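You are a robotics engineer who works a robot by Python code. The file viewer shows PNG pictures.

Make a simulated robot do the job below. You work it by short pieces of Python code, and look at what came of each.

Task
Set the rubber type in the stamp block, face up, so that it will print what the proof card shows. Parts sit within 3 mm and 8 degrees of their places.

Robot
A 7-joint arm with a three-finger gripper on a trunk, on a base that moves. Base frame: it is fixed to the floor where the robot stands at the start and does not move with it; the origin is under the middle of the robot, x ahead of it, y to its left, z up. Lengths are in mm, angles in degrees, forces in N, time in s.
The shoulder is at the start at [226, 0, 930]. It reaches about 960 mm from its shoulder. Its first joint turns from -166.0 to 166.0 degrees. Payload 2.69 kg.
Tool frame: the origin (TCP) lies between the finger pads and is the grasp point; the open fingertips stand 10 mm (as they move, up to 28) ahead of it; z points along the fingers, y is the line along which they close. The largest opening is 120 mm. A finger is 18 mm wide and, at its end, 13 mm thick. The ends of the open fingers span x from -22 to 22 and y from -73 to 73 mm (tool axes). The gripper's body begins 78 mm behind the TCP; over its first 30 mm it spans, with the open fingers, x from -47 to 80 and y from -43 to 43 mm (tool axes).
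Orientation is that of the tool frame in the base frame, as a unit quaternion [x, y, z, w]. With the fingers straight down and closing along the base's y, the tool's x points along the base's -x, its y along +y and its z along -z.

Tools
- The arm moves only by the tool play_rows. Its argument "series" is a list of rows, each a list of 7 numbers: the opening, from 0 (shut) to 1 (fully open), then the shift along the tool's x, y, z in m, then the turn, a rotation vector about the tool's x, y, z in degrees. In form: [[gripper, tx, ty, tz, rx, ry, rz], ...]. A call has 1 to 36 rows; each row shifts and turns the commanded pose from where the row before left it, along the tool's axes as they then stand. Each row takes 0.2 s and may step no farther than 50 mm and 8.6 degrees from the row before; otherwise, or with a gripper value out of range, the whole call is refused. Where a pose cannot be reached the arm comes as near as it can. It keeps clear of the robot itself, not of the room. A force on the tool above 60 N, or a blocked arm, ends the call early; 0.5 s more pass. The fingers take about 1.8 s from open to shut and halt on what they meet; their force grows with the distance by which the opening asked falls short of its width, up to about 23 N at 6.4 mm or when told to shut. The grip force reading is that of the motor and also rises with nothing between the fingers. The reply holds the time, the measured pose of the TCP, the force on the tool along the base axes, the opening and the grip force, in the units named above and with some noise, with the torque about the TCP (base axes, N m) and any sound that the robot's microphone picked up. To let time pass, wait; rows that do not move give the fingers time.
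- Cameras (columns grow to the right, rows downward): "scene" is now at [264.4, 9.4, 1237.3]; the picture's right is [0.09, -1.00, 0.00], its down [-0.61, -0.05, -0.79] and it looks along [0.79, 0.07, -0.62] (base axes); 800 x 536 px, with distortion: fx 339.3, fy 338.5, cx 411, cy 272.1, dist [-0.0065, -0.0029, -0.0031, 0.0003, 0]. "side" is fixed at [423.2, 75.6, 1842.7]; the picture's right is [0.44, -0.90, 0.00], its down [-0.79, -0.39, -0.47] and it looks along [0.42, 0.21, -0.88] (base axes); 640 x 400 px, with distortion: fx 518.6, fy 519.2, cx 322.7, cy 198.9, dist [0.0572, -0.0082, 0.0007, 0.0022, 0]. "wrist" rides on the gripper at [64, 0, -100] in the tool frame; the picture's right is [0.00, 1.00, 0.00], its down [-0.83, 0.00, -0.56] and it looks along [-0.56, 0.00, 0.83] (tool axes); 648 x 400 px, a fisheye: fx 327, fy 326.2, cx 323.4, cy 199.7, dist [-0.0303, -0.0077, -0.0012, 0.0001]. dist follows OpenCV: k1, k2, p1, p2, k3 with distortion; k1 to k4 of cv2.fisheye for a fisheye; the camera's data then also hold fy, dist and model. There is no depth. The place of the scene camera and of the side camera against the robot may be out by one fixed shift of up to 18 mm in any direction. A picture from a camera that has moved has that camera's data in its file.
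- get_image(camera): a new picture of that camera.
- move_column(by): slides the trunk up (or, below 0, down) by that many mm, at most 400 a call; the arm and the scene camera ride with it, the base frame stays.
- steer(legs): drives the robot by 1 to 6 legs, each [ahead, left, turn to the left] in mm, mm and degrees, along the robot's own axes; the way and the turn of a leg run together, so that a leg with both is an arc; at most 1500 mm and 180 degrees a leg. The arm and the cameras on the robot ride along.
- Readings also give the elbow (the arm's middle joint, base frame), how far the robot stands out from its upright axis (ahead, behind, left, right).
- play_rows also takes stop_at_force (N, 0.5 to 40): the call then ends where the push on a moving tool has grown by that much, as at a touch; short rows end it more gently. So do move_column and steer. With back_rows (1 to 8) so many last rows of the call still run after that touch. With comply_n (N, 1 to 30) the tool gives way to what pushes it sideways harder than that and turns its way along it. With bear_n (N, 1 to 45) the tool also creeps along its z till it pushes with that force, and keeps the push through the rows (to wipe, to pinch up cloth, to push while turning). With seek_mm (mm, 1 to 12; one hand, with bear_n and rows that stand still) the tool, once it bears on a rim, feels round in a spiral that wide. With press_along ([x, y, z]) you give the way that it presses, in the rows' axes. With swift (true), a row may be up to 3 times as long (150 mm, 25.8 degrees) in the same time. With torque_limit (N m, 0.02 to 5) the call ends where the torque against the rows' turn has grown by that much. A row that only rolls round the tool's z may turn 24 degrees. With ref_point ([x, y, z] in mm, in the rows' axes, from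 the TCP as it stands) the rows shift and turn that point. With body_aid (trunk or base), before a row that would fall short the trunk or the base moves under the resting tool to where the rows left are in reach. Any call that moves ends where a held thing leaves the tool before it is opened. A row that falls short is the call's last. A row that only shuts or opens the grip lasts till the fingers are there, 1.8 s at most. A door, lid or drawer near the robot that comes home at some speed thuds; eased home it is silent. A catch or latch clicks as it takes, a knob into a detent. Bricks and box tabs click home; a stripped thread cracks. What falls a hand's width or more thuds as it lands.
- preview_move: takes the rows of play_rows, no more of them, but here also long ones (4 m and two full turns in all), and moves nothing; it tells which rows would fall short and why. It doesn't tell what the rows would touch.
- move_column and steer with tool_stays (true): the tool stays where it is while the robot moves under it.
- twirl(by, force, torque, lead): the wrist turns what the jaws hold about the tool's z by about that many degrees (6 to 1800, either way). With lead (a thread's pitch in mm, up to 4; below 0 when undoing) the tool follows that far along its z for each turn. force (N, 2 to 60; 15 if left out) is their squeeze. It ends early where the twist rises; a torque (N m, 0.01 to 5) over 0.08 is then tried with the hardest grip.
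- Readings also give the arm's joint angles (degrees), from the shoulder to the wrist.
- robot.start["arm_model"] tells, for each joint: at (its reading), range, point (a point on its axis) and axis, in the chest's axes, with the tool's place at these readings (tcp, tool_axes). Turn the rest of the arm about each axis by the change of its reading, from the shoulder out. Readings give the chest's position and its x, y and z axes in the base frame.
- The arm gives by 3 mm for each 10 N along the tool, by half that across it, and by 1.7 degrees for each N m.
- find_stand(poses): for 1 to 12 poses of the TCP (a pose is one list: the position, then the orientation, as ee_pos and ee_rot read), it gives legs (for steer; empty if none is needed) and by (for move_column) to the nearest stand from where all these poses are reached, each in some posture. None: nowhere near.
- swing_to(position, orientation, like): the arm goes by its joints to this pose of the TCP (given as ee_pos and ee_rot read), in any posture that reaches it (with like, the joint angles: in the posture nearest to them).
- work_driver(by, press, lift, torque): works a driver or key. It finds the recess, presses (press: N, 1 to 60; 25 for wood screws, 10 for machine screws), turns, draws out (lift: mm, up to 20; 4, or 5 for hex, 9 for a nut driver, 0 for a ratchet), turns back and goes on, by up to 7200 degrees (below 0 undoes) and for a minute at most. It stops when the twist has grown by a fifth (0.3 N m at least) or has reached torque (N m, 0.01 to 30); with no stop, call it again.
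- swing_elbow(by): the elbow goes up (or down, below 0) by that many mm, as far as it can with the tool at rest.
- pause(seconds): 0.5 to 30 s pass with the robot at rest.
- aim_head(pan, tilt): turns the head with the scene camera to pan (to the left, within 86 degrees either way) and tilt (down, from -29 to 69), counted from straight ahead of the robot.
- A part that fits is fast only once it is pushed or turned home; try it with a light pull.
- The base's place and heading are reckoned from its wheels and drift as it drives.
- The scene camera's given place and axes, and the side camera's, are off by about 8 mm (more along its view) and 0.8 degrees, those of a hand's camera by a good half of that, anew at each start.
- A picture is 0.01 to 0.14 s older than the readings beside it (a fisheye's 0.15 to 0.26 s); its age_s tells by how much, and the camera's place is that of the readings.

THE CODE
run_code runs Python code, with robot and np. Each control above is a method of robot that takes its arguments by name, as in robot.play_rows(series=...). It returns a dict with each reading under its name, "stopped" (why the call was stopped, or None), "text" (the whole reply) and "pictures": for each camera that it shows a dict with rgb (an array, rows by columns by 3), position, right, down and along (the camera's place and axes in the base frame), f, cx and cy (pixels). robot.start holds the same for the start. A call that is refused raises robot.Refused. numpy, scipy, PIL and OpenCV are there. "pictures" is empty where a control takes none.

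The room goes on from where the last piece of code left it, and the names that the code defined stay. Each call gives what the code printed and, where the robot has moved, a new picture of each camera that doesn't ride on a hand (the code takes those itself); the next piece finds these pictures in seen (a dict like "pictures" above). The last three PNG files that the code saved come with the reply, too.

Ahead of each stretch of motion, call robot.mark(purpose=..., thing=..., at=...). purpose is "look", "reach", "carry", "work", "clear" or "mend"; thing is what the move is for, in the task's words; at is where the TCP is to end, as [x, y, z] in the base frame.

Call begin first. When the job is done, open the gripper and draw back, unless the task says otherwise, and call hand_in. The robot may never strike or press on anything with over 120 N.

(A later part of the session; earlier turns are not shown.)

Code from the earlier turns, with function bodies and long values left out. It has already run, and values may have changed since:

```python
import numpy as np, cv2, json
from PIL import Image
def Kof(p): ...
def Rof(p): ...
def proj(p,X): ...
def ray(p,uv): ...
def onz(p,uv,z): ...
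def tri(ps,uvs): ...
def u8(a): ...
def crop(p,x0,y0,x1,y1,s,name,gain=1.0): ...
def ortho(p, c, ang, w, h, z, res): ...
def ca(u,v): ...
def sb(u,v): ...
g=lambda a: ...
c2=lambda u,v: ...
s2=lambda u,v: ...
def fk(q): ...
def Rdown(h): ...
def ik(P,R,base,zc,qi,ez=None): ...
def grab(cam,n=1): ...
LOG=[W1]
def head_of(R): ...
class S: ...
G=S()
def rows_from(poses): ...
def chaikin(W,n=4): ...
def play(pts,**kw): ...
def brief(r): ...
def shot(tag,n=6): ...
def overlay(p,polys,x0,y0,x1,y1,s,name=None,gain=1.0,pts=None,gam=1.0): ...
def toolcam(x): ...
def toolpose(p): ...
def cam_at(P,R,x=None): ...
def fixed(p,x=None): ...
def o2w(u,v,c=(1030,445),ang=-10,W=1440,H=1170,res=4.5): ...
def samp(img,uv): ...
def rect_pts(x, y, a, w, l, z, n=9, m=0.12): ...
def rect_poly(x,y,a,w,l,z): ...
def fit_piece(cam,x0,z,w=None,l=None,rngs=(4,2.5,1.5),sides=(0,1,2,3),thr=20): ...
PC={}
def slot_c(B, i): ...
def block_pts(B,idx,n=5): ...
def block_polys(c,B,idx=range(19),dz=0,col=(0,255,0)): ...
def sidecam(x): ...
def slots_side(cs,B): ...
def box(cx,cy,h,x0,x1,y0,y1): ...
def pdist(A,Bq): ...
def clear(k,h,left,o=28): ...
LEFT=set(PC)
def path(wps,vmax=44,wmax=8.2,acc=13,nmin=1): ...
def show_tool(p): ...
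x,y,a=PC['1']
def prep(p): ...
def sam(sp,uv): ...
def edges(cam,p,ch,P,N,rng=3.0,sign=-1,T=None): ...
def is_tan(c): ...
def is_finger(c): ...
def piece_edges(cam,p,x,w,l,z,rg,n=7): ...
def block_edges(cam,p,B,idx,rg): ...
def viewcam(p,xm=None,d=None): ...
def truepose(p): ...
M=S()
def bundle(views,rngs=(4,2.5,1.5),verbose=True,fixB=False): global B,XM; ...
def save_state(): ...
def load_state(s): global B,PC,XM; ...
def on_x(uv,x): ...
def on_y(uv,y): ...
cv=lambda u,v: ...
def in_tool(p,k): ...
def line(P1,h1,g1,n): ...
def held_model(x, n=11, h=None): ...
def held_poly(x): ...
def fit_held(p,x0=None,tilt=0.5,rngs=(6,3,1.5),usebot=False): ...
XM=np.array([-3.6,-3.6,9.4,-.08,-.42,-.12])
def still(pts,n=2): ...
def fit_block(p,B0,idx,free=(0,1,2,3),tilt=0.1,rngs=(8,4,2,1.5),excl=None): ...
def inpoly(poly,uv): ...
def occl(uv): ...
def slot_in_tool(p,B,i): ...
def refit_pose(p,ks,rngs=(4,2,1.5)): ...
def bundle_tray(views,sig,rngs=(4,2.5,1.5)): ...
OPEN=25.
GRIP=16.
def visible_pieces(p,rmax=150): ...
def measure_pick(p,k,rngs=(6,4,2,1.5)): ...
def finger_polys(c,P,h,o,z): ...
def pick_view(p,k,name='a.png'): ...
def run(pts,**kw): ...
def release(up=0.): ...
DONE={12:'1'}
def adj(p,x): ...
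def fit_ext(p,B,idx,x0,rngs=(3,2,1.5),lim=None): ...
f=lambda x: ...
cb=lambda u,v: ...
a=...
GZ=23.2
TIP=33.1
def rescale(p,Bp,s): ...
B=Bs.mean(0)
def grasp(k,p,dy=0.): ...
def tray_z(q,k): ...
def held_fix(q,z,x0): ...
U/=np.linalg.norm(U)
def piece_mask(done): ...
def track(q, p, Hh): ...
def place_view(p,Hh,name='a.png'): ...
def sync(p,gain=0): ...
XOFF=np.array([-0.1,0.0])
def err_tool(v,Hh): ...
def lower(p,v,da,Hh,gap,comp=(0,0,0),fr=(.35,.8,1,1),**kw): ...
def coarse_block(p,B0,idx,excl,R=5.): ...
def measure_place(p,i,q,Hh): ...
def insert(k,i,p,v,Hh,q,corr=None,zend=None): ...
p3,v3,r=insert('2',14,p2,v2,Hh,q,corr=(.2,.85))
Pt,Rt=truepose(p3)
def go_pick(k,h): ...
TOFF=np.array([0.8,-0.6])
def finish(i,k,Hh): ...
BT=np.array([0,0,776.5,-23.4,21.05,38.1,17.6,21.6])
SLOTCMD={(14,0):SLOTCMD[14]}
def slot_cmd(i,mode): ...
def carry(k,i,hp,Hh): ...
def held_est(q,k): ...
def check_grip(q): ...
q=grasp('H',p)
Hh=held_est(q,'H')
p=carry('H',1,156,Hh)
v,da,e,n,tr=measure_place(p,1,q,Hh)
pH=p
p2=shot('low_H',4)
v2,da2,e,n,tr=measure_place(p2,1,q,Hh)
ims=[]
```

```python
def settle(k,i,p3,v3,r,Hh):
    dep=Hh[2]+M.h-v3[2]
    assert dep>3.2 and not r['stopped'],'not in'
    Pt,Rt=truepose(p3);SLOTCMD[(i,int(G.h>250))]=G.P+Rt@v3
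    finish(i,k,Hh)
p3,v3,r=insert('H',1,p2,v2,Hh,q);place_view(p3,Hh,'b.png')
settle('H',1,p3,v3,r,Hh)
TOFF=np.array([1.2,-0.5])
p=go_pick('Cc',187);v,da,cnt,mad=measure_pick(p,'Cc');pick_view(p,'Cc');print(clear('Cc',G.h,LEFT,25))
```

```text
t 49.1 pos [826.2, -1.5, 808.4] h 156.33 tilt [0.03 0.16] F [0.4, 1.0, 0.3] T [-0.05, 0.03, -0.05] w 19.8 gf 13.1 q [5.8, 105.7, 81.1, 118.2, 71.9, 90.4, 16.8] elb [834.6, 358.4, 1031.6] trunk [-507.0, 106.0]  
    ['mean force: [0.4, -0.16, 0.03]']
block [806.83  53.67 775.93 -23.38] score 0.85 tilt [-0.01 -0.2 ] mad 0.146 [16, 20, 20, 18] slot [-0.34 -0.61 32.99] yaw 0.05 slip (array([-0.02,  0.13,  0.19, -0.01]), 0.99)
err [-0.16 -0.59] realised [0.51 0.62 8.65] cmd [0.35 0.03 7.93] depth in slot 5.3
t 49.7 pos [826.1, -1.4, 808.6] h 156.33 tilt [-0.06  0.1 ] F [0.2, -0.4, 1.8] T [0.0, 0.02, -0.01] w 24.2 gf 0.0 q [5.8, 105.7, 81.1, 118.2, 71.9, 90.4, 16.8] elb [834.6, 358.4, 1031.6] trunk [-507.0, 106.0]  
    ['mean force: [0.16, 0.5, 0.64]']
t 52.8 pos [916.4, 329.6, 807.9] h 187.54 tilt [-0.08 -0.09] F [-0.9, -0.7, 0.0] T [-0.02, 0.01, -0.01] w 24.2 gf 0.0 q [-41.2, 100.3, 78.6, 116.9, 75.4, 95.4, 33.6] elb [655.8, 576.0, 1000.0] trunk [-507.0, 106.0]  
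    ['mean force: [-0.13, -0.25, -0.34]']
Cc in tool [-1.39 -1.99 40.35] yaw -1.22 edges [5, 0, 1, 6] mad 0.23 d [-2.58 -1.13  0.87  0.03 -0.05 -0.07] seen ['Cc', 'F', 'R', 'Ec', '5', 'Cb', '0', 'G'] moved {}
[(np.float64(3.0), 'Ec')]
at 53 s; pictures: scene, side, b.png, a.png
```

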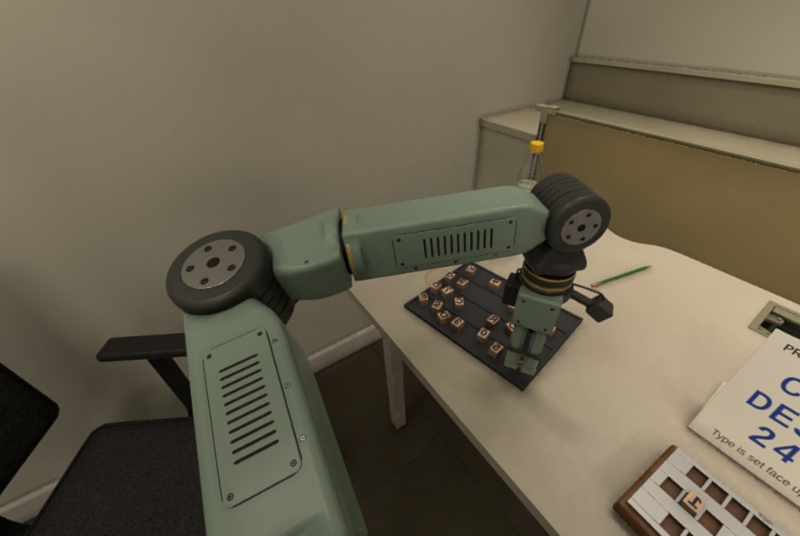

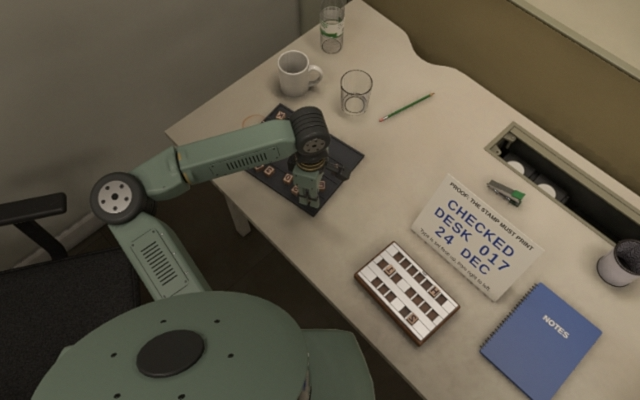

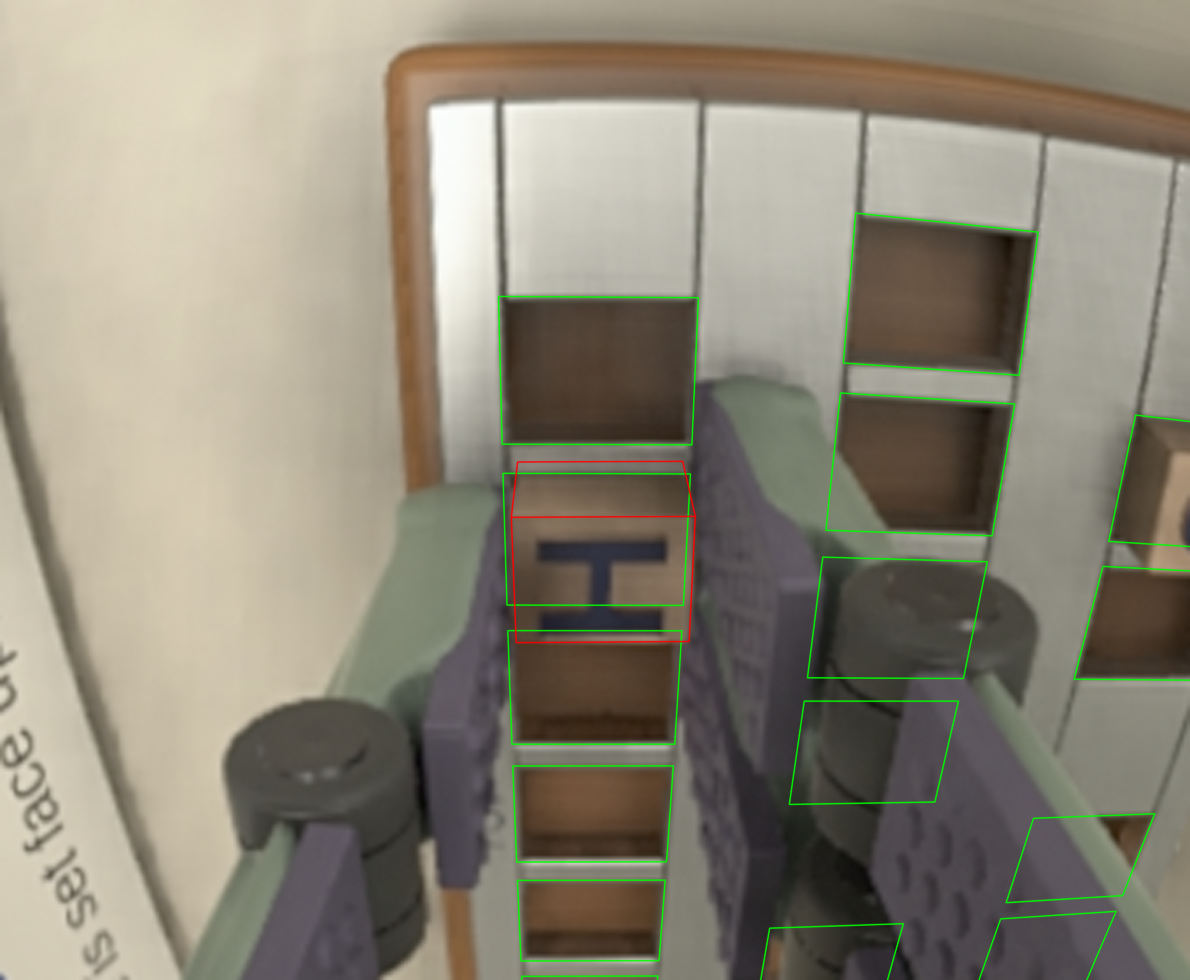

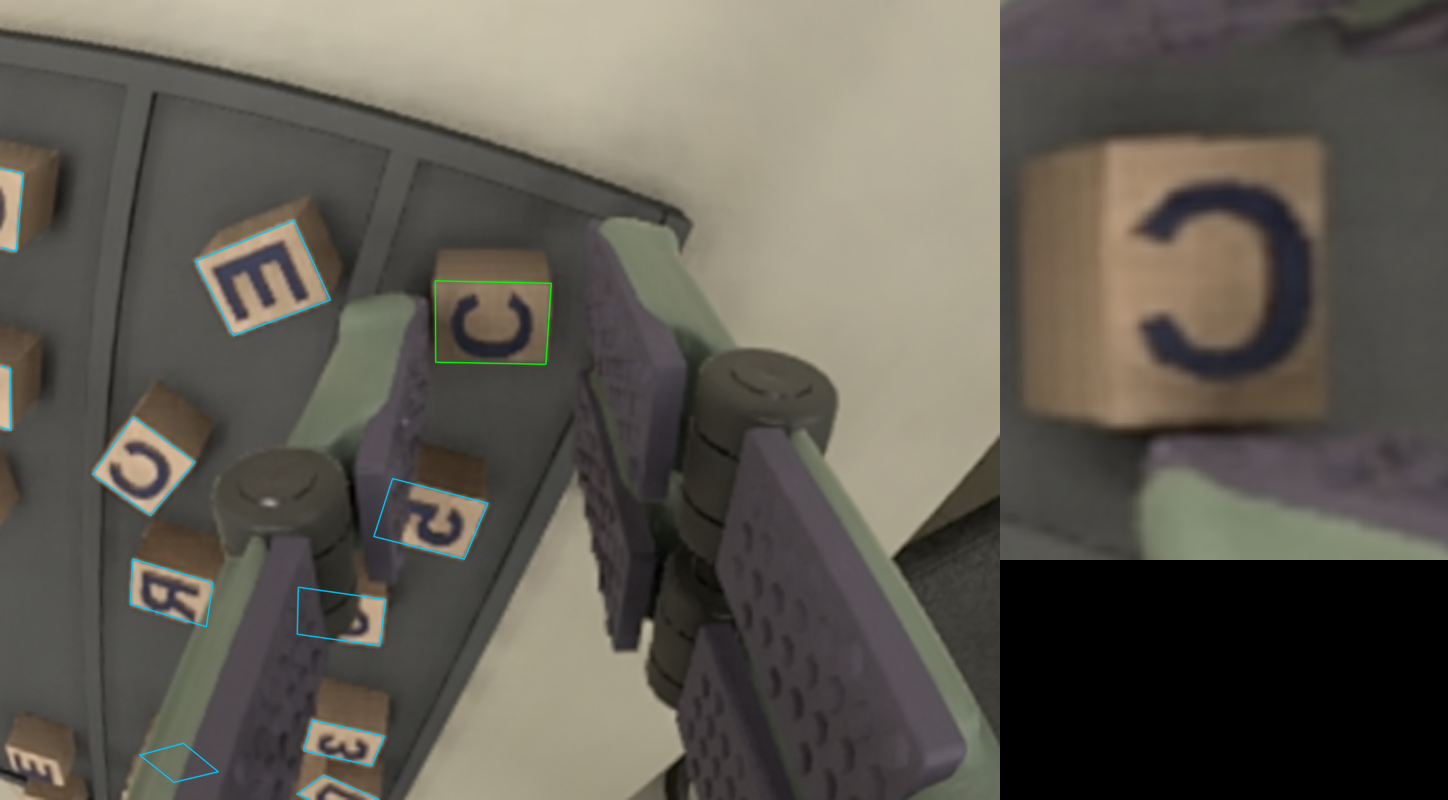

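```python
def is_tan(c): return (c[:,0]>68)&(c[:,0]>1.12*c[:,1])&(c[:,0]>1.3*c[:,2])
v,da,cnt,mad=measure_pick(p,'Cc',(3,2,1.5))
def carry_pts(k,i,hp,Hh):
    hp=hp+((B[3]-hp+90)%180-90);Rn=Rdown(hp);mode=int(hp>250);c=slot_cmd(i,mode)
    xo=np.r_[Hh[:2]+XOFF,0]
    fin=c-Rn@(xo+[0,0,TIP+.6]);hov=c-Rn@(xo+[0,0,Hh[2]+M.h+13])-2.5*U
    pts=arc(G.P,G.h,hov,hp,GRIP,80,-20*U+[0,0,42]);return pts,fin
def arc(P0,h0,P1,h1,o,up,back):
    # rise, sweep, sink; the turn runs evenly through the part where the fingers are clear
    pts=path([[P0[0],P0[1],P0[2]+up,h0,o],[*(P1+back),h0,o],[*P1,h0,o]]);dh=h1-h0
    W=chaikin(np.array([P0,P0+[0,0,up],P1+back,P1]));s=np.r_[0,np.cumsum(np.linalg.norm(np.diff(W,axis=0),axis=1))];L=s[-1]
    n=len(pts)
    while True:
        k=np.arange(n)+.5;v=np.minimum(44,13*np.minimum(k,n-k)+1);ss=np.cumsum(v)/v.sum()*L
        X=np.array([[np.interp(x,s,W[:,j]) for j in range(3)] for x in ss])
        i0=int(np.argmax(ss>16))+1;i1=max(i for i in range(n) if L-ss[i]>9);m=i1-i0+1
        kk=np.arange(m)+.5;w=np.minimum(8.45,3.6*np.minimum(kk,m-kk)+1.5)
        if w.sum()>=abs(dh):break
        n+=1
    hh=np.full(n,float(h0));hh[i0:i1+1]=h0+dh*np.cumsum(w)/w.sum();hh[i1+1:]=h1
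    return np.c_[X,hh,np.full(n,o)]
def preview(pts):
    t=robot.preview_move(series=rows_from([(p[:3],Rdown(p[3]),p[4]/120) for p in pts]))['text'];return t
def carry(k,i,hp,Hh):
    pts,fin=carry_pts(k,i,hp,Hh);t=preview(pts);print(len(pts),'rows;',t);assert t.startswith('every row is in reach')
    robot.mark(purpose="carry",thing="rubber type "+k[0],at=[float(a) for a in fin])
    r=run(still(pts,2));brief(r);LEFT.discard(k)
    return shot('hov_'+k,4)
def go_pick(k,h):
    x,y,a=PC[k];h=h+((a-h+90)%180-90);zp=M.zt+TIP+6.5
    x,y=np.array([x,y])+TOFF
    pts=arc(G.P,G.h,np.array([x,y,zp]),h,OPEN,80,np.array([0,0,55.]));t=preview(pts);print(len(pts),'rows;',t);assert t.startswith('every row is in reach')
    robot.mark(purpose="reach",thing="rubber type "+k[0],at=[float(x),float(y),float(M.zt+GZ)])
    r=run(still(pts,2));brief(r)
    return shot('pre_'+k,4)
q=grasp('Cc',p);check_grip(q);Hh=held_est(q,'Cc');print(Hh.round(2))
pts,fin=carry_pts('Cc',18,336,Hh);print(pts.round(1));print(preview(pts))
```

```text
Cc in tool [-1.27 -2.08 40.33] yaw 0.37 edges [9, 3, 3, 6] mad 0.29 d [-2.57 -1.13  0.85  0.04 -0.05 -0.08] seen ['Cc', 'F', 'R', 'Ec', '5', 'Cb', '0', 'G'] moved {}
t 54.9 pos [919.2, 330.7, 790.8] h 188.03 tilt [0.16 0.01] F [-0.3, 0.1, 0.5] T [0.01, 0.0, 0.03] w 19.9 gf 12.9 q [-41.3, 99.3, 80.6, 117.6, 77.6, 94.0, 33.1] elb [654.8, 577.1, 993.8] trunk [-507.0, 106.0]  
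    ['mean force: [-0.11, 0.03, -0.06]']
held [ 0.06 -0.08 23.18 -0.    0.   -0.45] 0.155 [11, 6, 11, 9] [(-0.11, 6), (1.94, 1)]
z by size 23.18 by tray 22.87150348406658 (['F', 'Ec', '5', 'Cb', '0', 'G'], array([-1.7 ,  0.23, -0.07,  0.04, -0.14, -0.05]), 0.1)
[ 0.14 -0.08 23.03 -0.    0.   -0.45]
[[919.4 331.6 793.2 187.8  16. ]
 [919.4 331.6 800.1 187.8  16. ]
 [919.4 331.6 811.3 187.8  16. ]
 [919.1 331.  826.  191.   16. ]
 [917.4 327.9 840.3 197.6  16. ]
 [913.4 320.2 852.  205.7  16. ]
 [907.6 309.1 859.5 213.7  16. ]
 [901.  296.7 863.9 221.8  16. ]
 [894.3 283.9 866.7 229.9  16. ]
 [887.5 271.  868.6 238.   16. ]
 [880.6 258.  869.8 246.1  16. ]
 [873.8 245.  870.4 254.1  16. ]
 [866.9 232.  870.6 262.2  16. ]
 [860.  218.9 870.5 270.3  16. ]
 [853.1 205.9 870.3 278.4  16. ]
 [846.1 193.  869.7 286.5  16. ]
 [839.1 180.1 868.9 294.5  16. ]
 [832.  167.2 867.6 302.6  16. ]
 [824.8 154.5 865.7 310.7  16. ]
 [817.4 142.2 862.6 318.8  16. ]
 [809.9 130.9 857.  326.9  16. ]
 [803.  123.1 846.8 333.4  16. ]
 [798.7 120.  837.  336.6  16. ]
 [796.2 118.5 830.8 336.6  16. ]
 [795.3 117.9 828.5 336.6  16. ]]
every row is in reach
at 55 s; pictures: scene, side
```

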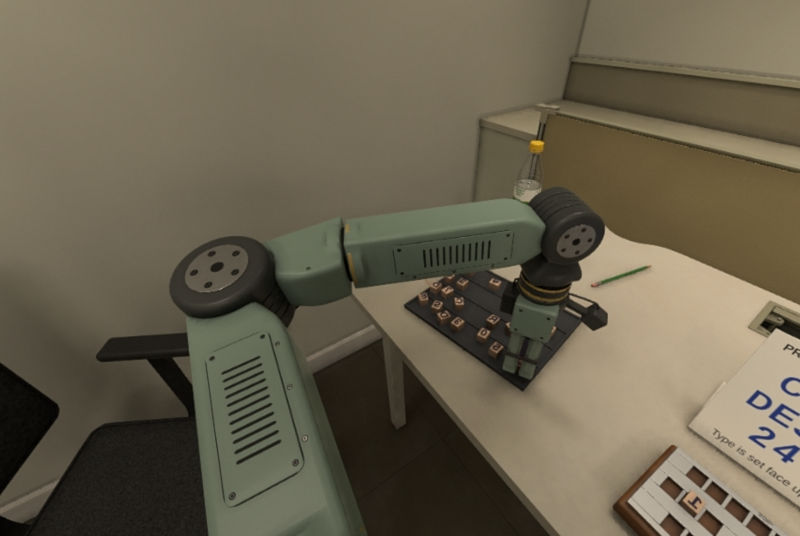

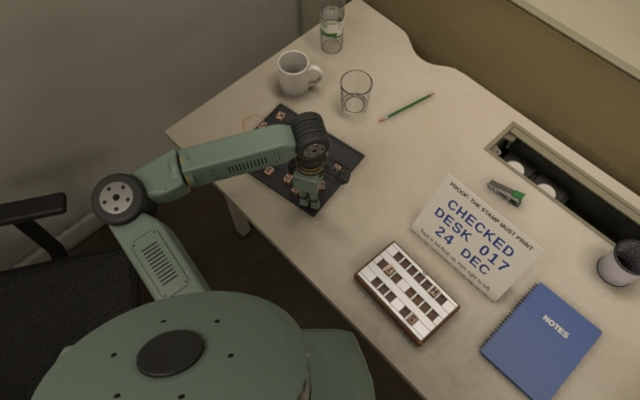

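```python
p=carry('Cc',18,336,Hh);v,da,e,n,tr=measure_place(p,18,q,Hh);print('err',err_tool(v,Hh));place_view(p,Hh)
```

```text
25 rows; every row is in reach
t 60.3 pos [796.2, 118.4, 828.8] h 336.74 tilt [-0.25 -0.03] F [-0.2, 0.1, -0.6] T [-0.02, -0.04, -0.06] w 19.9 gf 13.8 q [-17.8, 109.6, 73.5, 132.9, 64.4, 88.2, -155.6] elb [758.2, 479.7, 1060.4] trunk [-507.0, 106.0]  
    ['mean force: [-0.07, 0.19, -0.13]']
block [806.22  49.19 776.51 -23.57] score 0.85 tilt [0.02 0.02] mad 0.125 [21, 14, 10, 22] slot [-5.44 -1.73 52.18] yaw -0.24 slip (array([ 0.  , -0.21, -0.86, -0.04]), 0.95)
err [-5.48314617 -1.64823253]
at 60 s; pictures: scene, side, a.png
```

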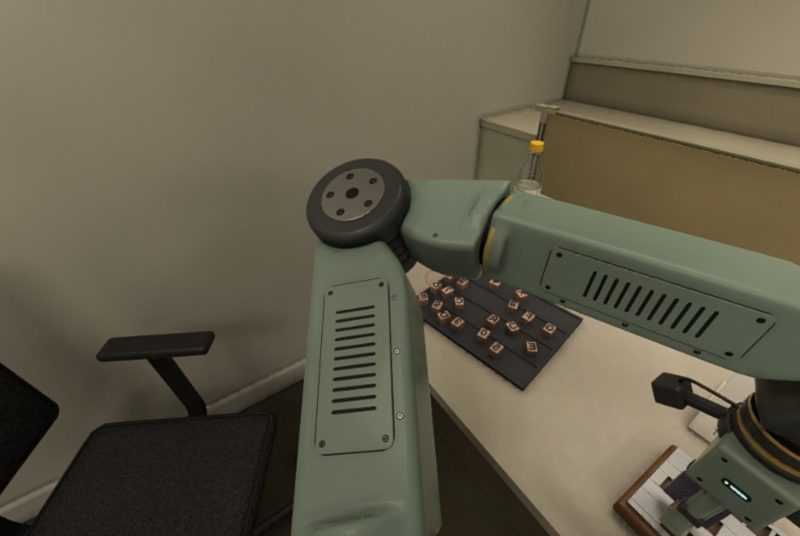

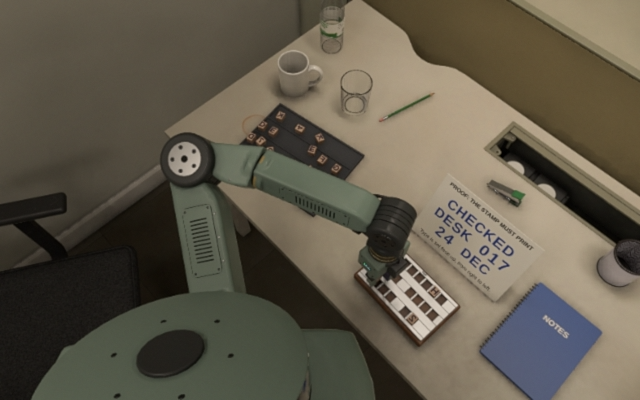

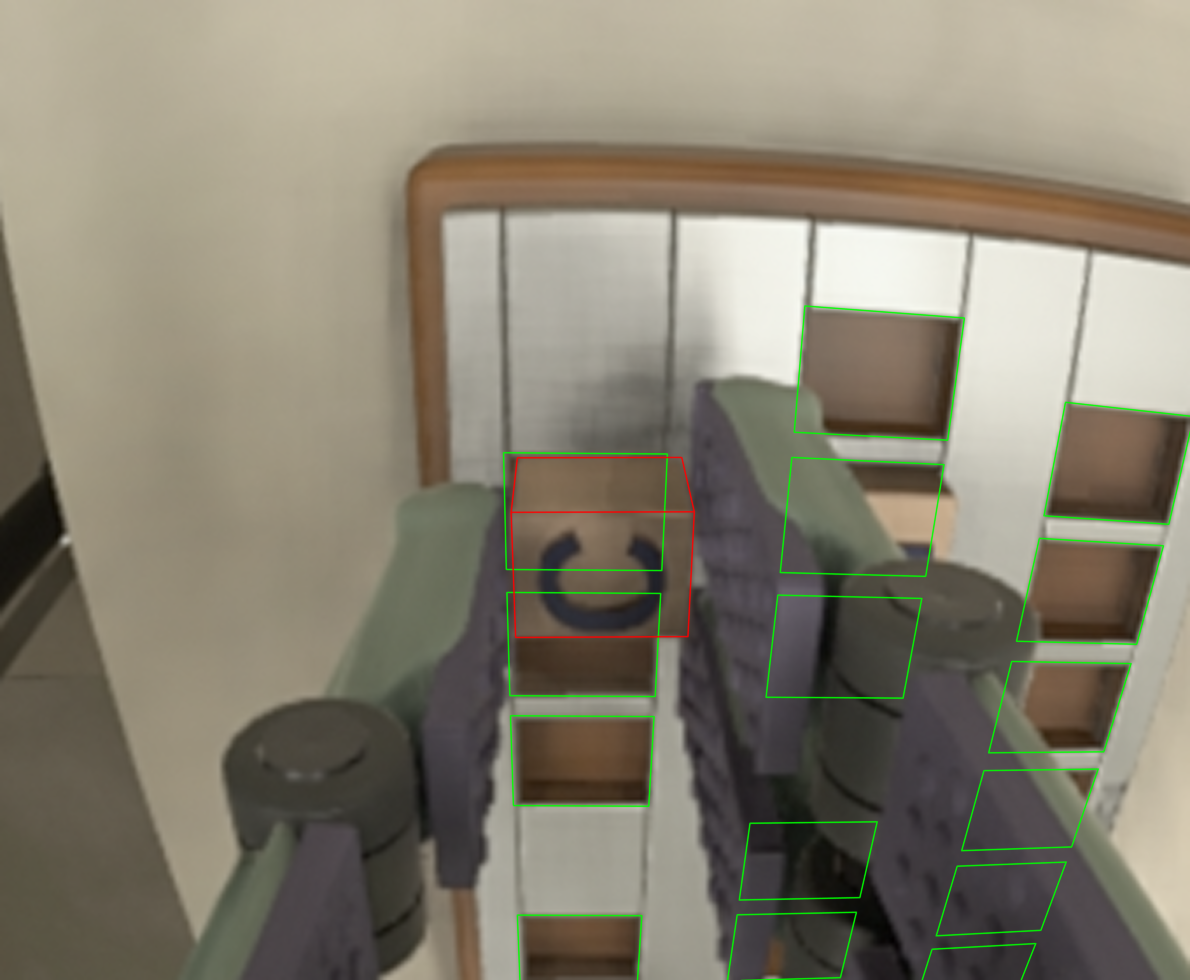

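```python
dW=lower(p,v,da,Hh,3,fr=(.25,.65,.92,1,1))
p2=shot('low_Cc',4);v2,da2,e,n,tr=measure_place(p2,18,q,Hh);print('err',err_tool(v2,Hh),'realised',v-v2)
_=overlay(p2,block_polys(viewcam(p2),p2['B'])+[(proj(toolcam(XM),held_poly(Hh)),(255,0,0))],270,95,400,205,8,'a.png',gam=.7)
```

```text
t 61.8 pos [792.7, 112.4, 818.4] h 336.74 tilt [-0.25 -0.03] F [-0.9, 0.1, -0.5] T [-0.02, 0.02, 0.01] w 19.9 gf 12.9 q [-16.8, 109.4, 75.1, 133.7, 65.6, 86.8, -156.9] elb [764.6, 474.8, 1055.9] trunk [-507.0, 106.0]  
    ['mean force: [-0.38, -0.13, 0.21]']
block [806.2   49.26 776.32 -23.38] score 0.88 tilt [-0.16 -0.03] mad 0.121 [23, 18, 14, 26] slot [-0.01 -0.79 41.03] yaw -0.08 slip (array([ 0.02, -0.07, -0.25,  0.01]), 0.96)
err [-0.04826445 -0.70205398] realised [-5.43488172 -0.94617856 11.14354245]
at 62 s; pictures: scene, side, a.png
```

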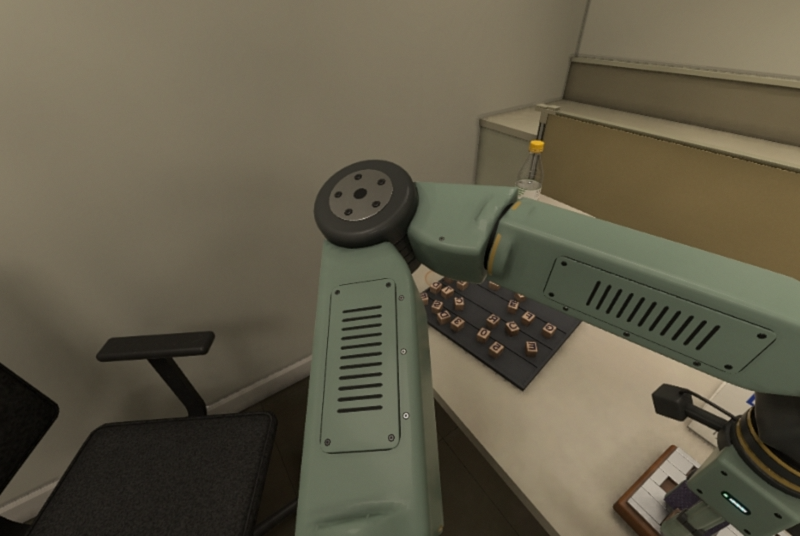

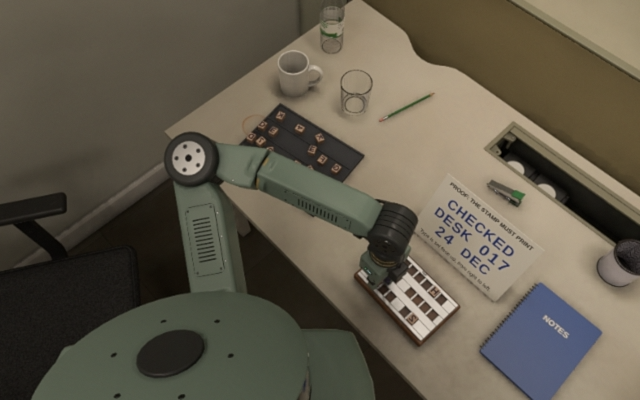

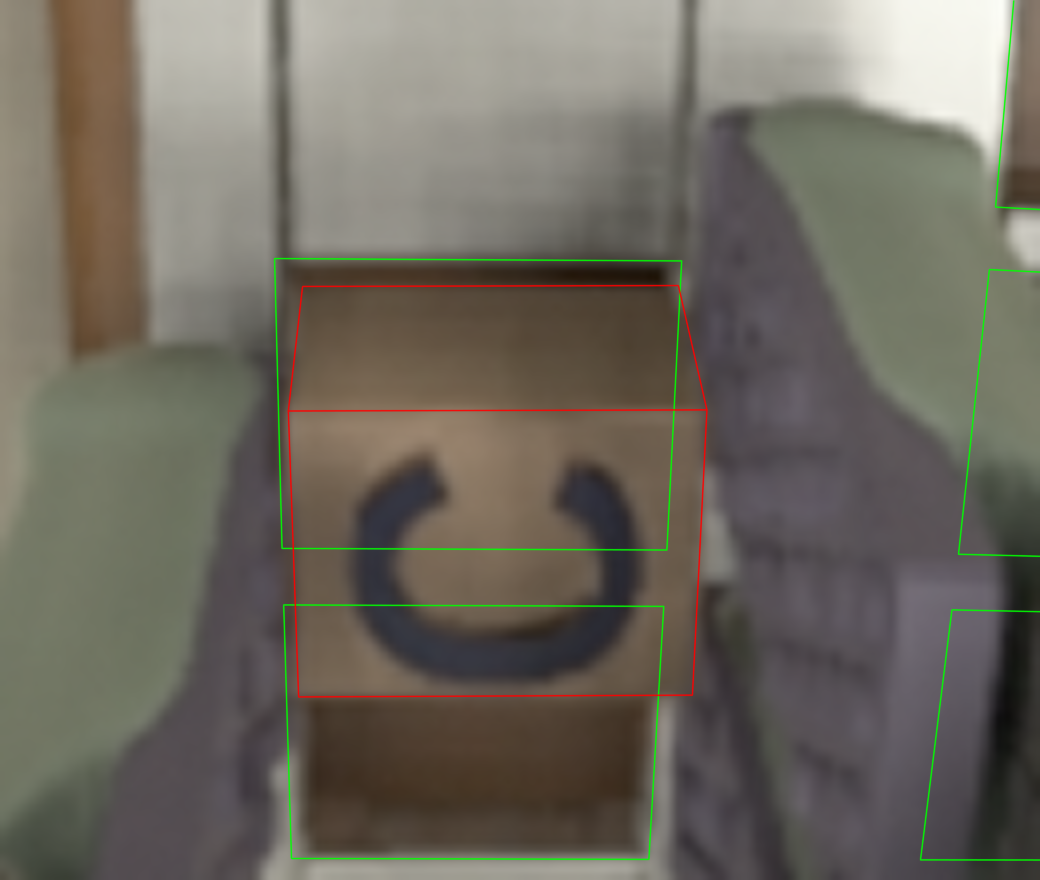

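```python
p3,v3,r=insert('Cc',18,p2,v2,Hh,q,corr=(0,-.45),zend=TIP+1.1);place_view(p3,Hh,'b.png')
settle('Cc',18,p3,v3,r,Hh)
TOFF=np.array([1.2,-0.5])+np.array([-1.0,0])
print(clear('Kb',410,LEFT,25))
x,y,a=PC['Kb'];pts=arc(G.P,G.h,np.array([x,y,M.zt+TIP+6.5]),a+360,OPEN,80,np.array([0,0,55.]));print(len(pts),preview(np.r_[pts,[pts[-1]-[0,0,17,0,0]]]))
```

```text
t 63.5 pos [791.2, 112.4, 813.5] h 336.74 tilt [-0.25 -0.03] F [0.9, 0.5, 0.4] T [0.0, 0.0, 0.01] w 19.9 gf 13.4 q [-16.8, 109.3, 75.7, 134.1, 66.1, 86.3, -157.1] elb [765.3, 471.9, 1058.0] trunk [-507.0, 106.0] STOP stopped in row 6: the force on the tool changed by as much as was asked; the commanded pose now lies on the row's line, as far along as the tool got
    ["stopped in row 6: the force on the tool changed by as much as was asked; the commanded pose now lies on the row's line, as far along as the tool got"]
block [803.92  49.75 777.02 -23.37] score 0.87 tilt [-0.14 -0.07] mad 0.139 [23, 18, 17, 22] slot [ 0.46 -0.19 36.72] yaw -0.03 slip (array([-0.01, -0.07,  1.19,  0.06]), 0.97)
err [ 0.42 -0.11] realised [-0.47 -0.6   4.31] cmd [ 0.   -0.45  6.83] depth in slot 2.3
Traceback (most recent call last):
  File "code49", line 3, in <module>
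    settle('Cc',18,p3,v3,r,Hh)
    ~~~~~~^^^^^^^^^^^^^^^^^^^^
  File "code45", line 4, in settle
    assert dep>3.2 and not r['stopped'],'not in'
           ^^^^^^^^^^^^^^^^^^^^^^^^^^^^
AssertionError: not in
at 64 s; pictures: scene, side, b.png
```

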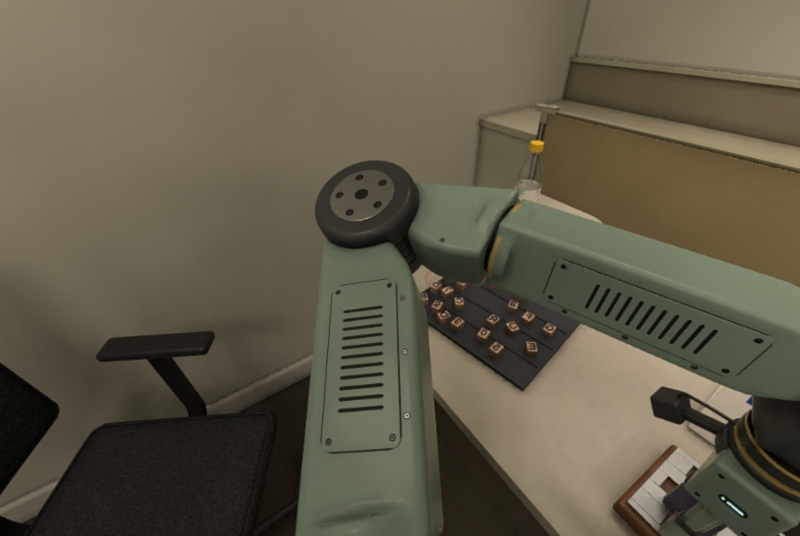

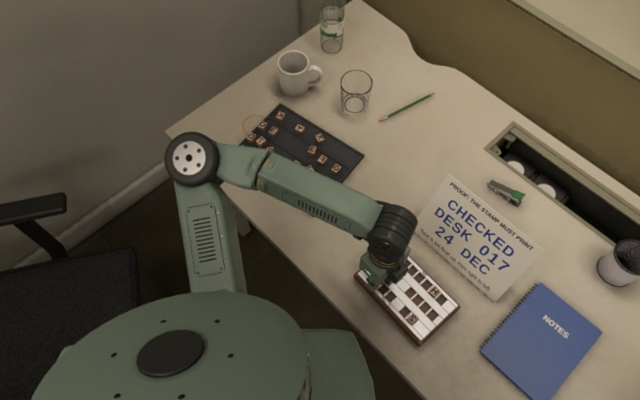

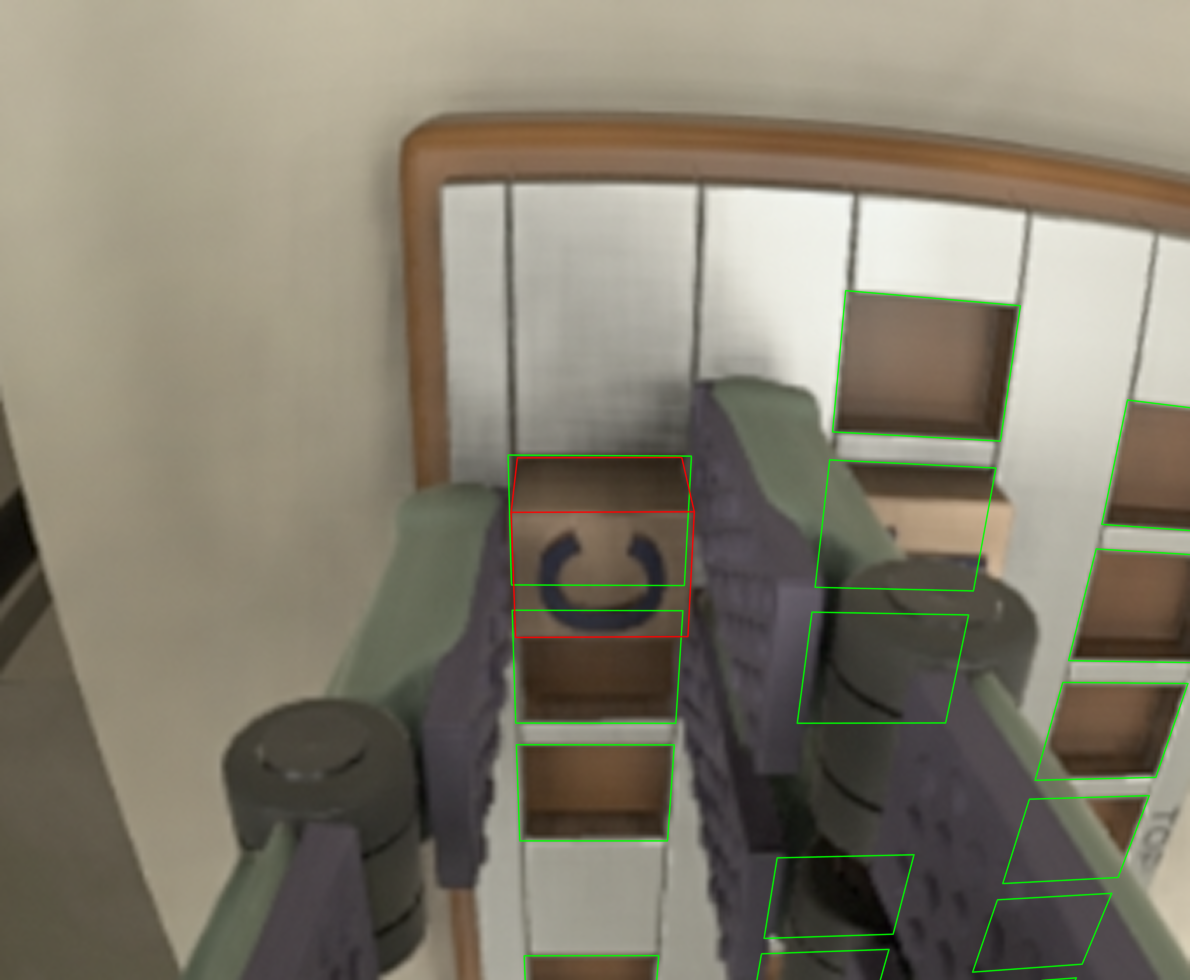

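```python
def reinsert(k,i,p,v,Hh,q,corr,zend=TIP+1.1,f=5):
    Pt,Rt=truepose(p);dW=Rt@np.r_[corr,0];dW[2]=0;D=v[2]-zend;P0=G.P.copy()
    zs=[-.8,-.4]+list(np.linspace(0,D,4)[1:]);fr=[.8,1,1,1,1]
    pts=np.array([np.r_[P0+dW*f_-[0,0,z],G.h,GRIP] for z,f_ in zip(zs,fr)])
    robot.mark(purpose="mend",thing="rubber type "+k[0],at=[float(a) for a in pts[-1][:3]])
    r=play(still(pts,2),stop_at_force=f);brief(r)
    p3=shot('in_'+k,3);v3,da3,e3,n3,tr=measure_place(p3,i,q,Hh);print('err',err_tool(v3,Hh).round(2),'realised',(v-v3).round(2),'cmd',np.r_[corr,D].round(2),'depth in slot %.1f'%(Hh[2]+M.h-v3[2]))
    if r['stopped']: G.P[2]=P0[2]-(v[2]-v3[2])
    return p3,v3,r
pa=p3
p3,v3,r=reinsert('Cc',18,p3,v3,Hh,q,(1.0,0))
ims=[overlay(x_,[],280,105,390,200,7,gam=.7,gain=1.3) for x_ in (pa,p3)];Image.fromarray(np.hstack(ims)).save('a.png')
```

```text
t 65.1 pos [792.6, 113.2, 811.6] h 336.74 tilt [-0.25 -0.03] F [-0.1, -0.2, -0.1] T [-0.04, -0.02, -0.04] w 19.9 gf 13.5 q [-16.8, 109.3, 76.0, 134.1, 66.4, 86.2, -157.0] elb [763.7, 474.6, 1058.6] trunk [-507.0, 106.0]  
    ['mean force: [0.06, -0.2, 0.22]']
block [805.64  50.01 778.03 -23.47] score 0.89 tilt [-0.28 -0.09] mad 0.11 [23, 18, 15, 22] slot [ 0.03 -0.68 34.88] yaw -0.02 slip (array([ 0.01, -0.01,  0.26, -0.01]), 0.97)
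err [-0.01 -0.6 ] realised [0.44 0.49 1.84] cmd [1.   0.   2.52] depth in slot 4.1
at 65 s; pictures: scene, side, a.png
```

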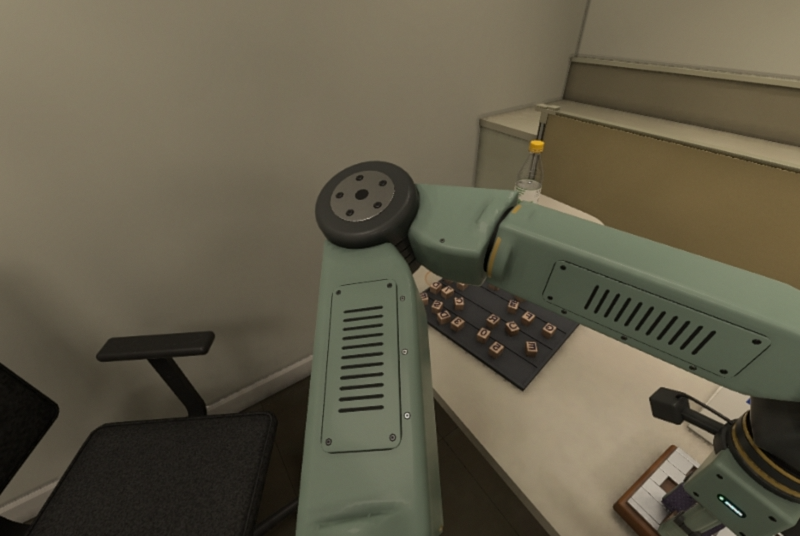

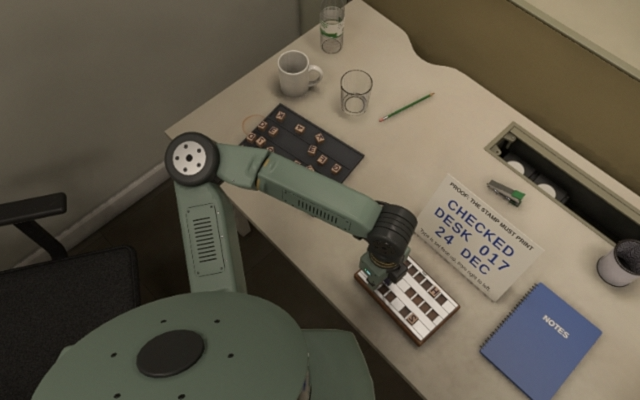

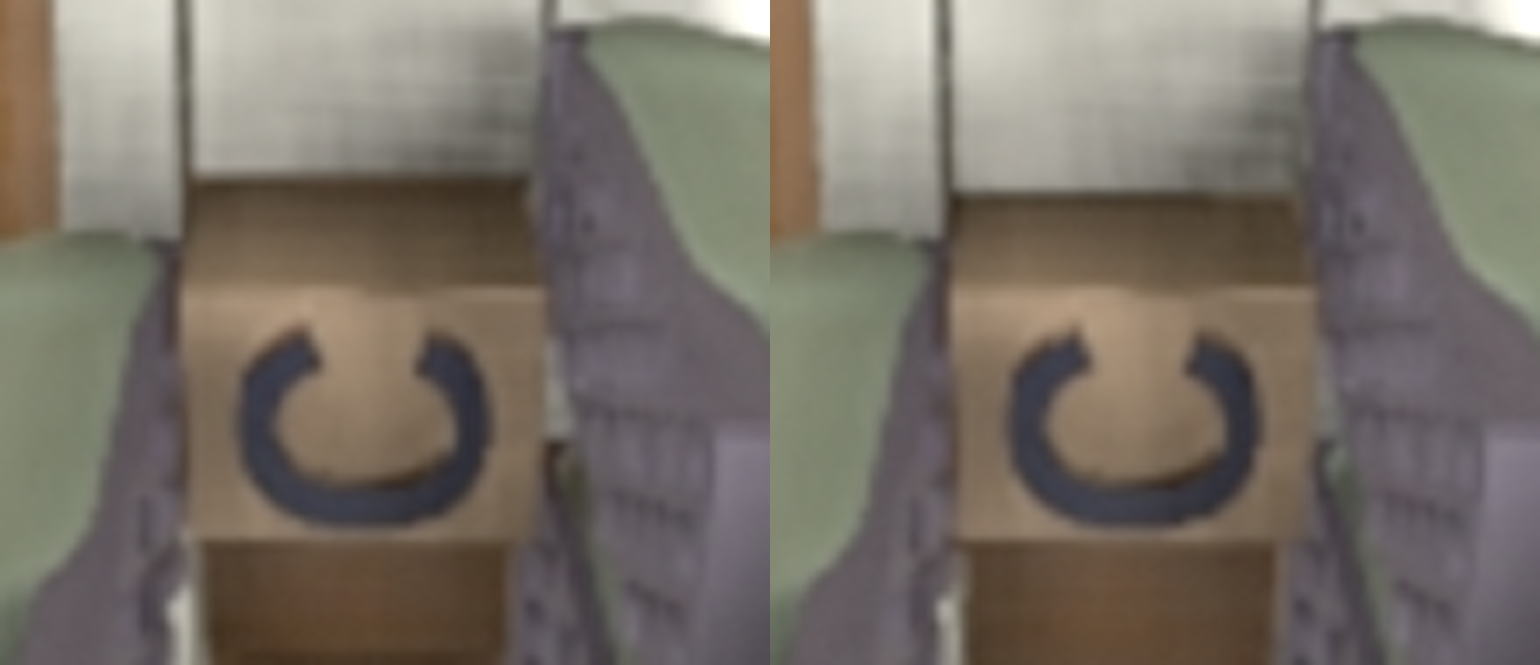

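```python
XOFF=np.array([-0.45,0.0])
settle('Cc',18,p3,v3,r,Hh)
TOFF=np.array([0.5,-0.5])
print(clear('Kb',410,LEFT,25))
x,y,a=PC['Kb'];pts=arc(G.P,G.h,np.array([x,y,M.zt+TIP+6.5]),a+360,OPEN,80,np.array([0,0,55.]));t=preview(np.r_[pts,[pts[-1]-[0,0,17,0,0]]]);print(len(pts),t)
if t.startswith('every row'):
    p=go_pick('Kb',410);v,da,cnt,mad=measure_pick(p,'Kb');pick_view(p,'Kb');print(clear('Kb',G.h,LEFT,25))
```

```text
t 65.7 pos [792.6, 113.2, 811.6] h 336.74 tilt [-0.25 -0.03] F [-0.3, 0.4, -1.1] T [-0.03, 0.01, 0.02] w 24.2 gf 0.1 q [-16.8, 109.3, 76.0, 134.1, 66.4, 86.2, -157.0] elb [763.7, 474.6, 1058.6] trunk [-507.0, 106.0]  
    ['mean force: [-0.02, -0.22, -0.08]']
[]
15 every row is in reach
15 rows; every row is in reach
t 69.2 pos [1081.8, 390.0, 806.1] h 50.85 tilt [-0.18 -0.18] F [0.4, -0.4, -1.1] T [-0.03, 0.01, 0.02] w 24.2 gf 0.0 q [-24.0, 106.1, 93.0, 77.8, 73.3, 90.6, -165.7] elb [741.3, 511.1, 1028.1] trunk [-507.0, 106.0]  
    ['mean force: [0.02, -0.49, -0.25]']
Kb in tool [-2.1  -1.89 38.11] yaw -0.28 edges [9, 2, 9, 7] mad 0.16 d [-0.52  2.26 -0.28 -0.    0.07 -0.14] seen ['Kb', 'Ka', 'F', 'Ec', '4', 'Eb', 'Cb', 'G'] moved {}
[]
at 69 s; pictures: scene, side, a.png
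```

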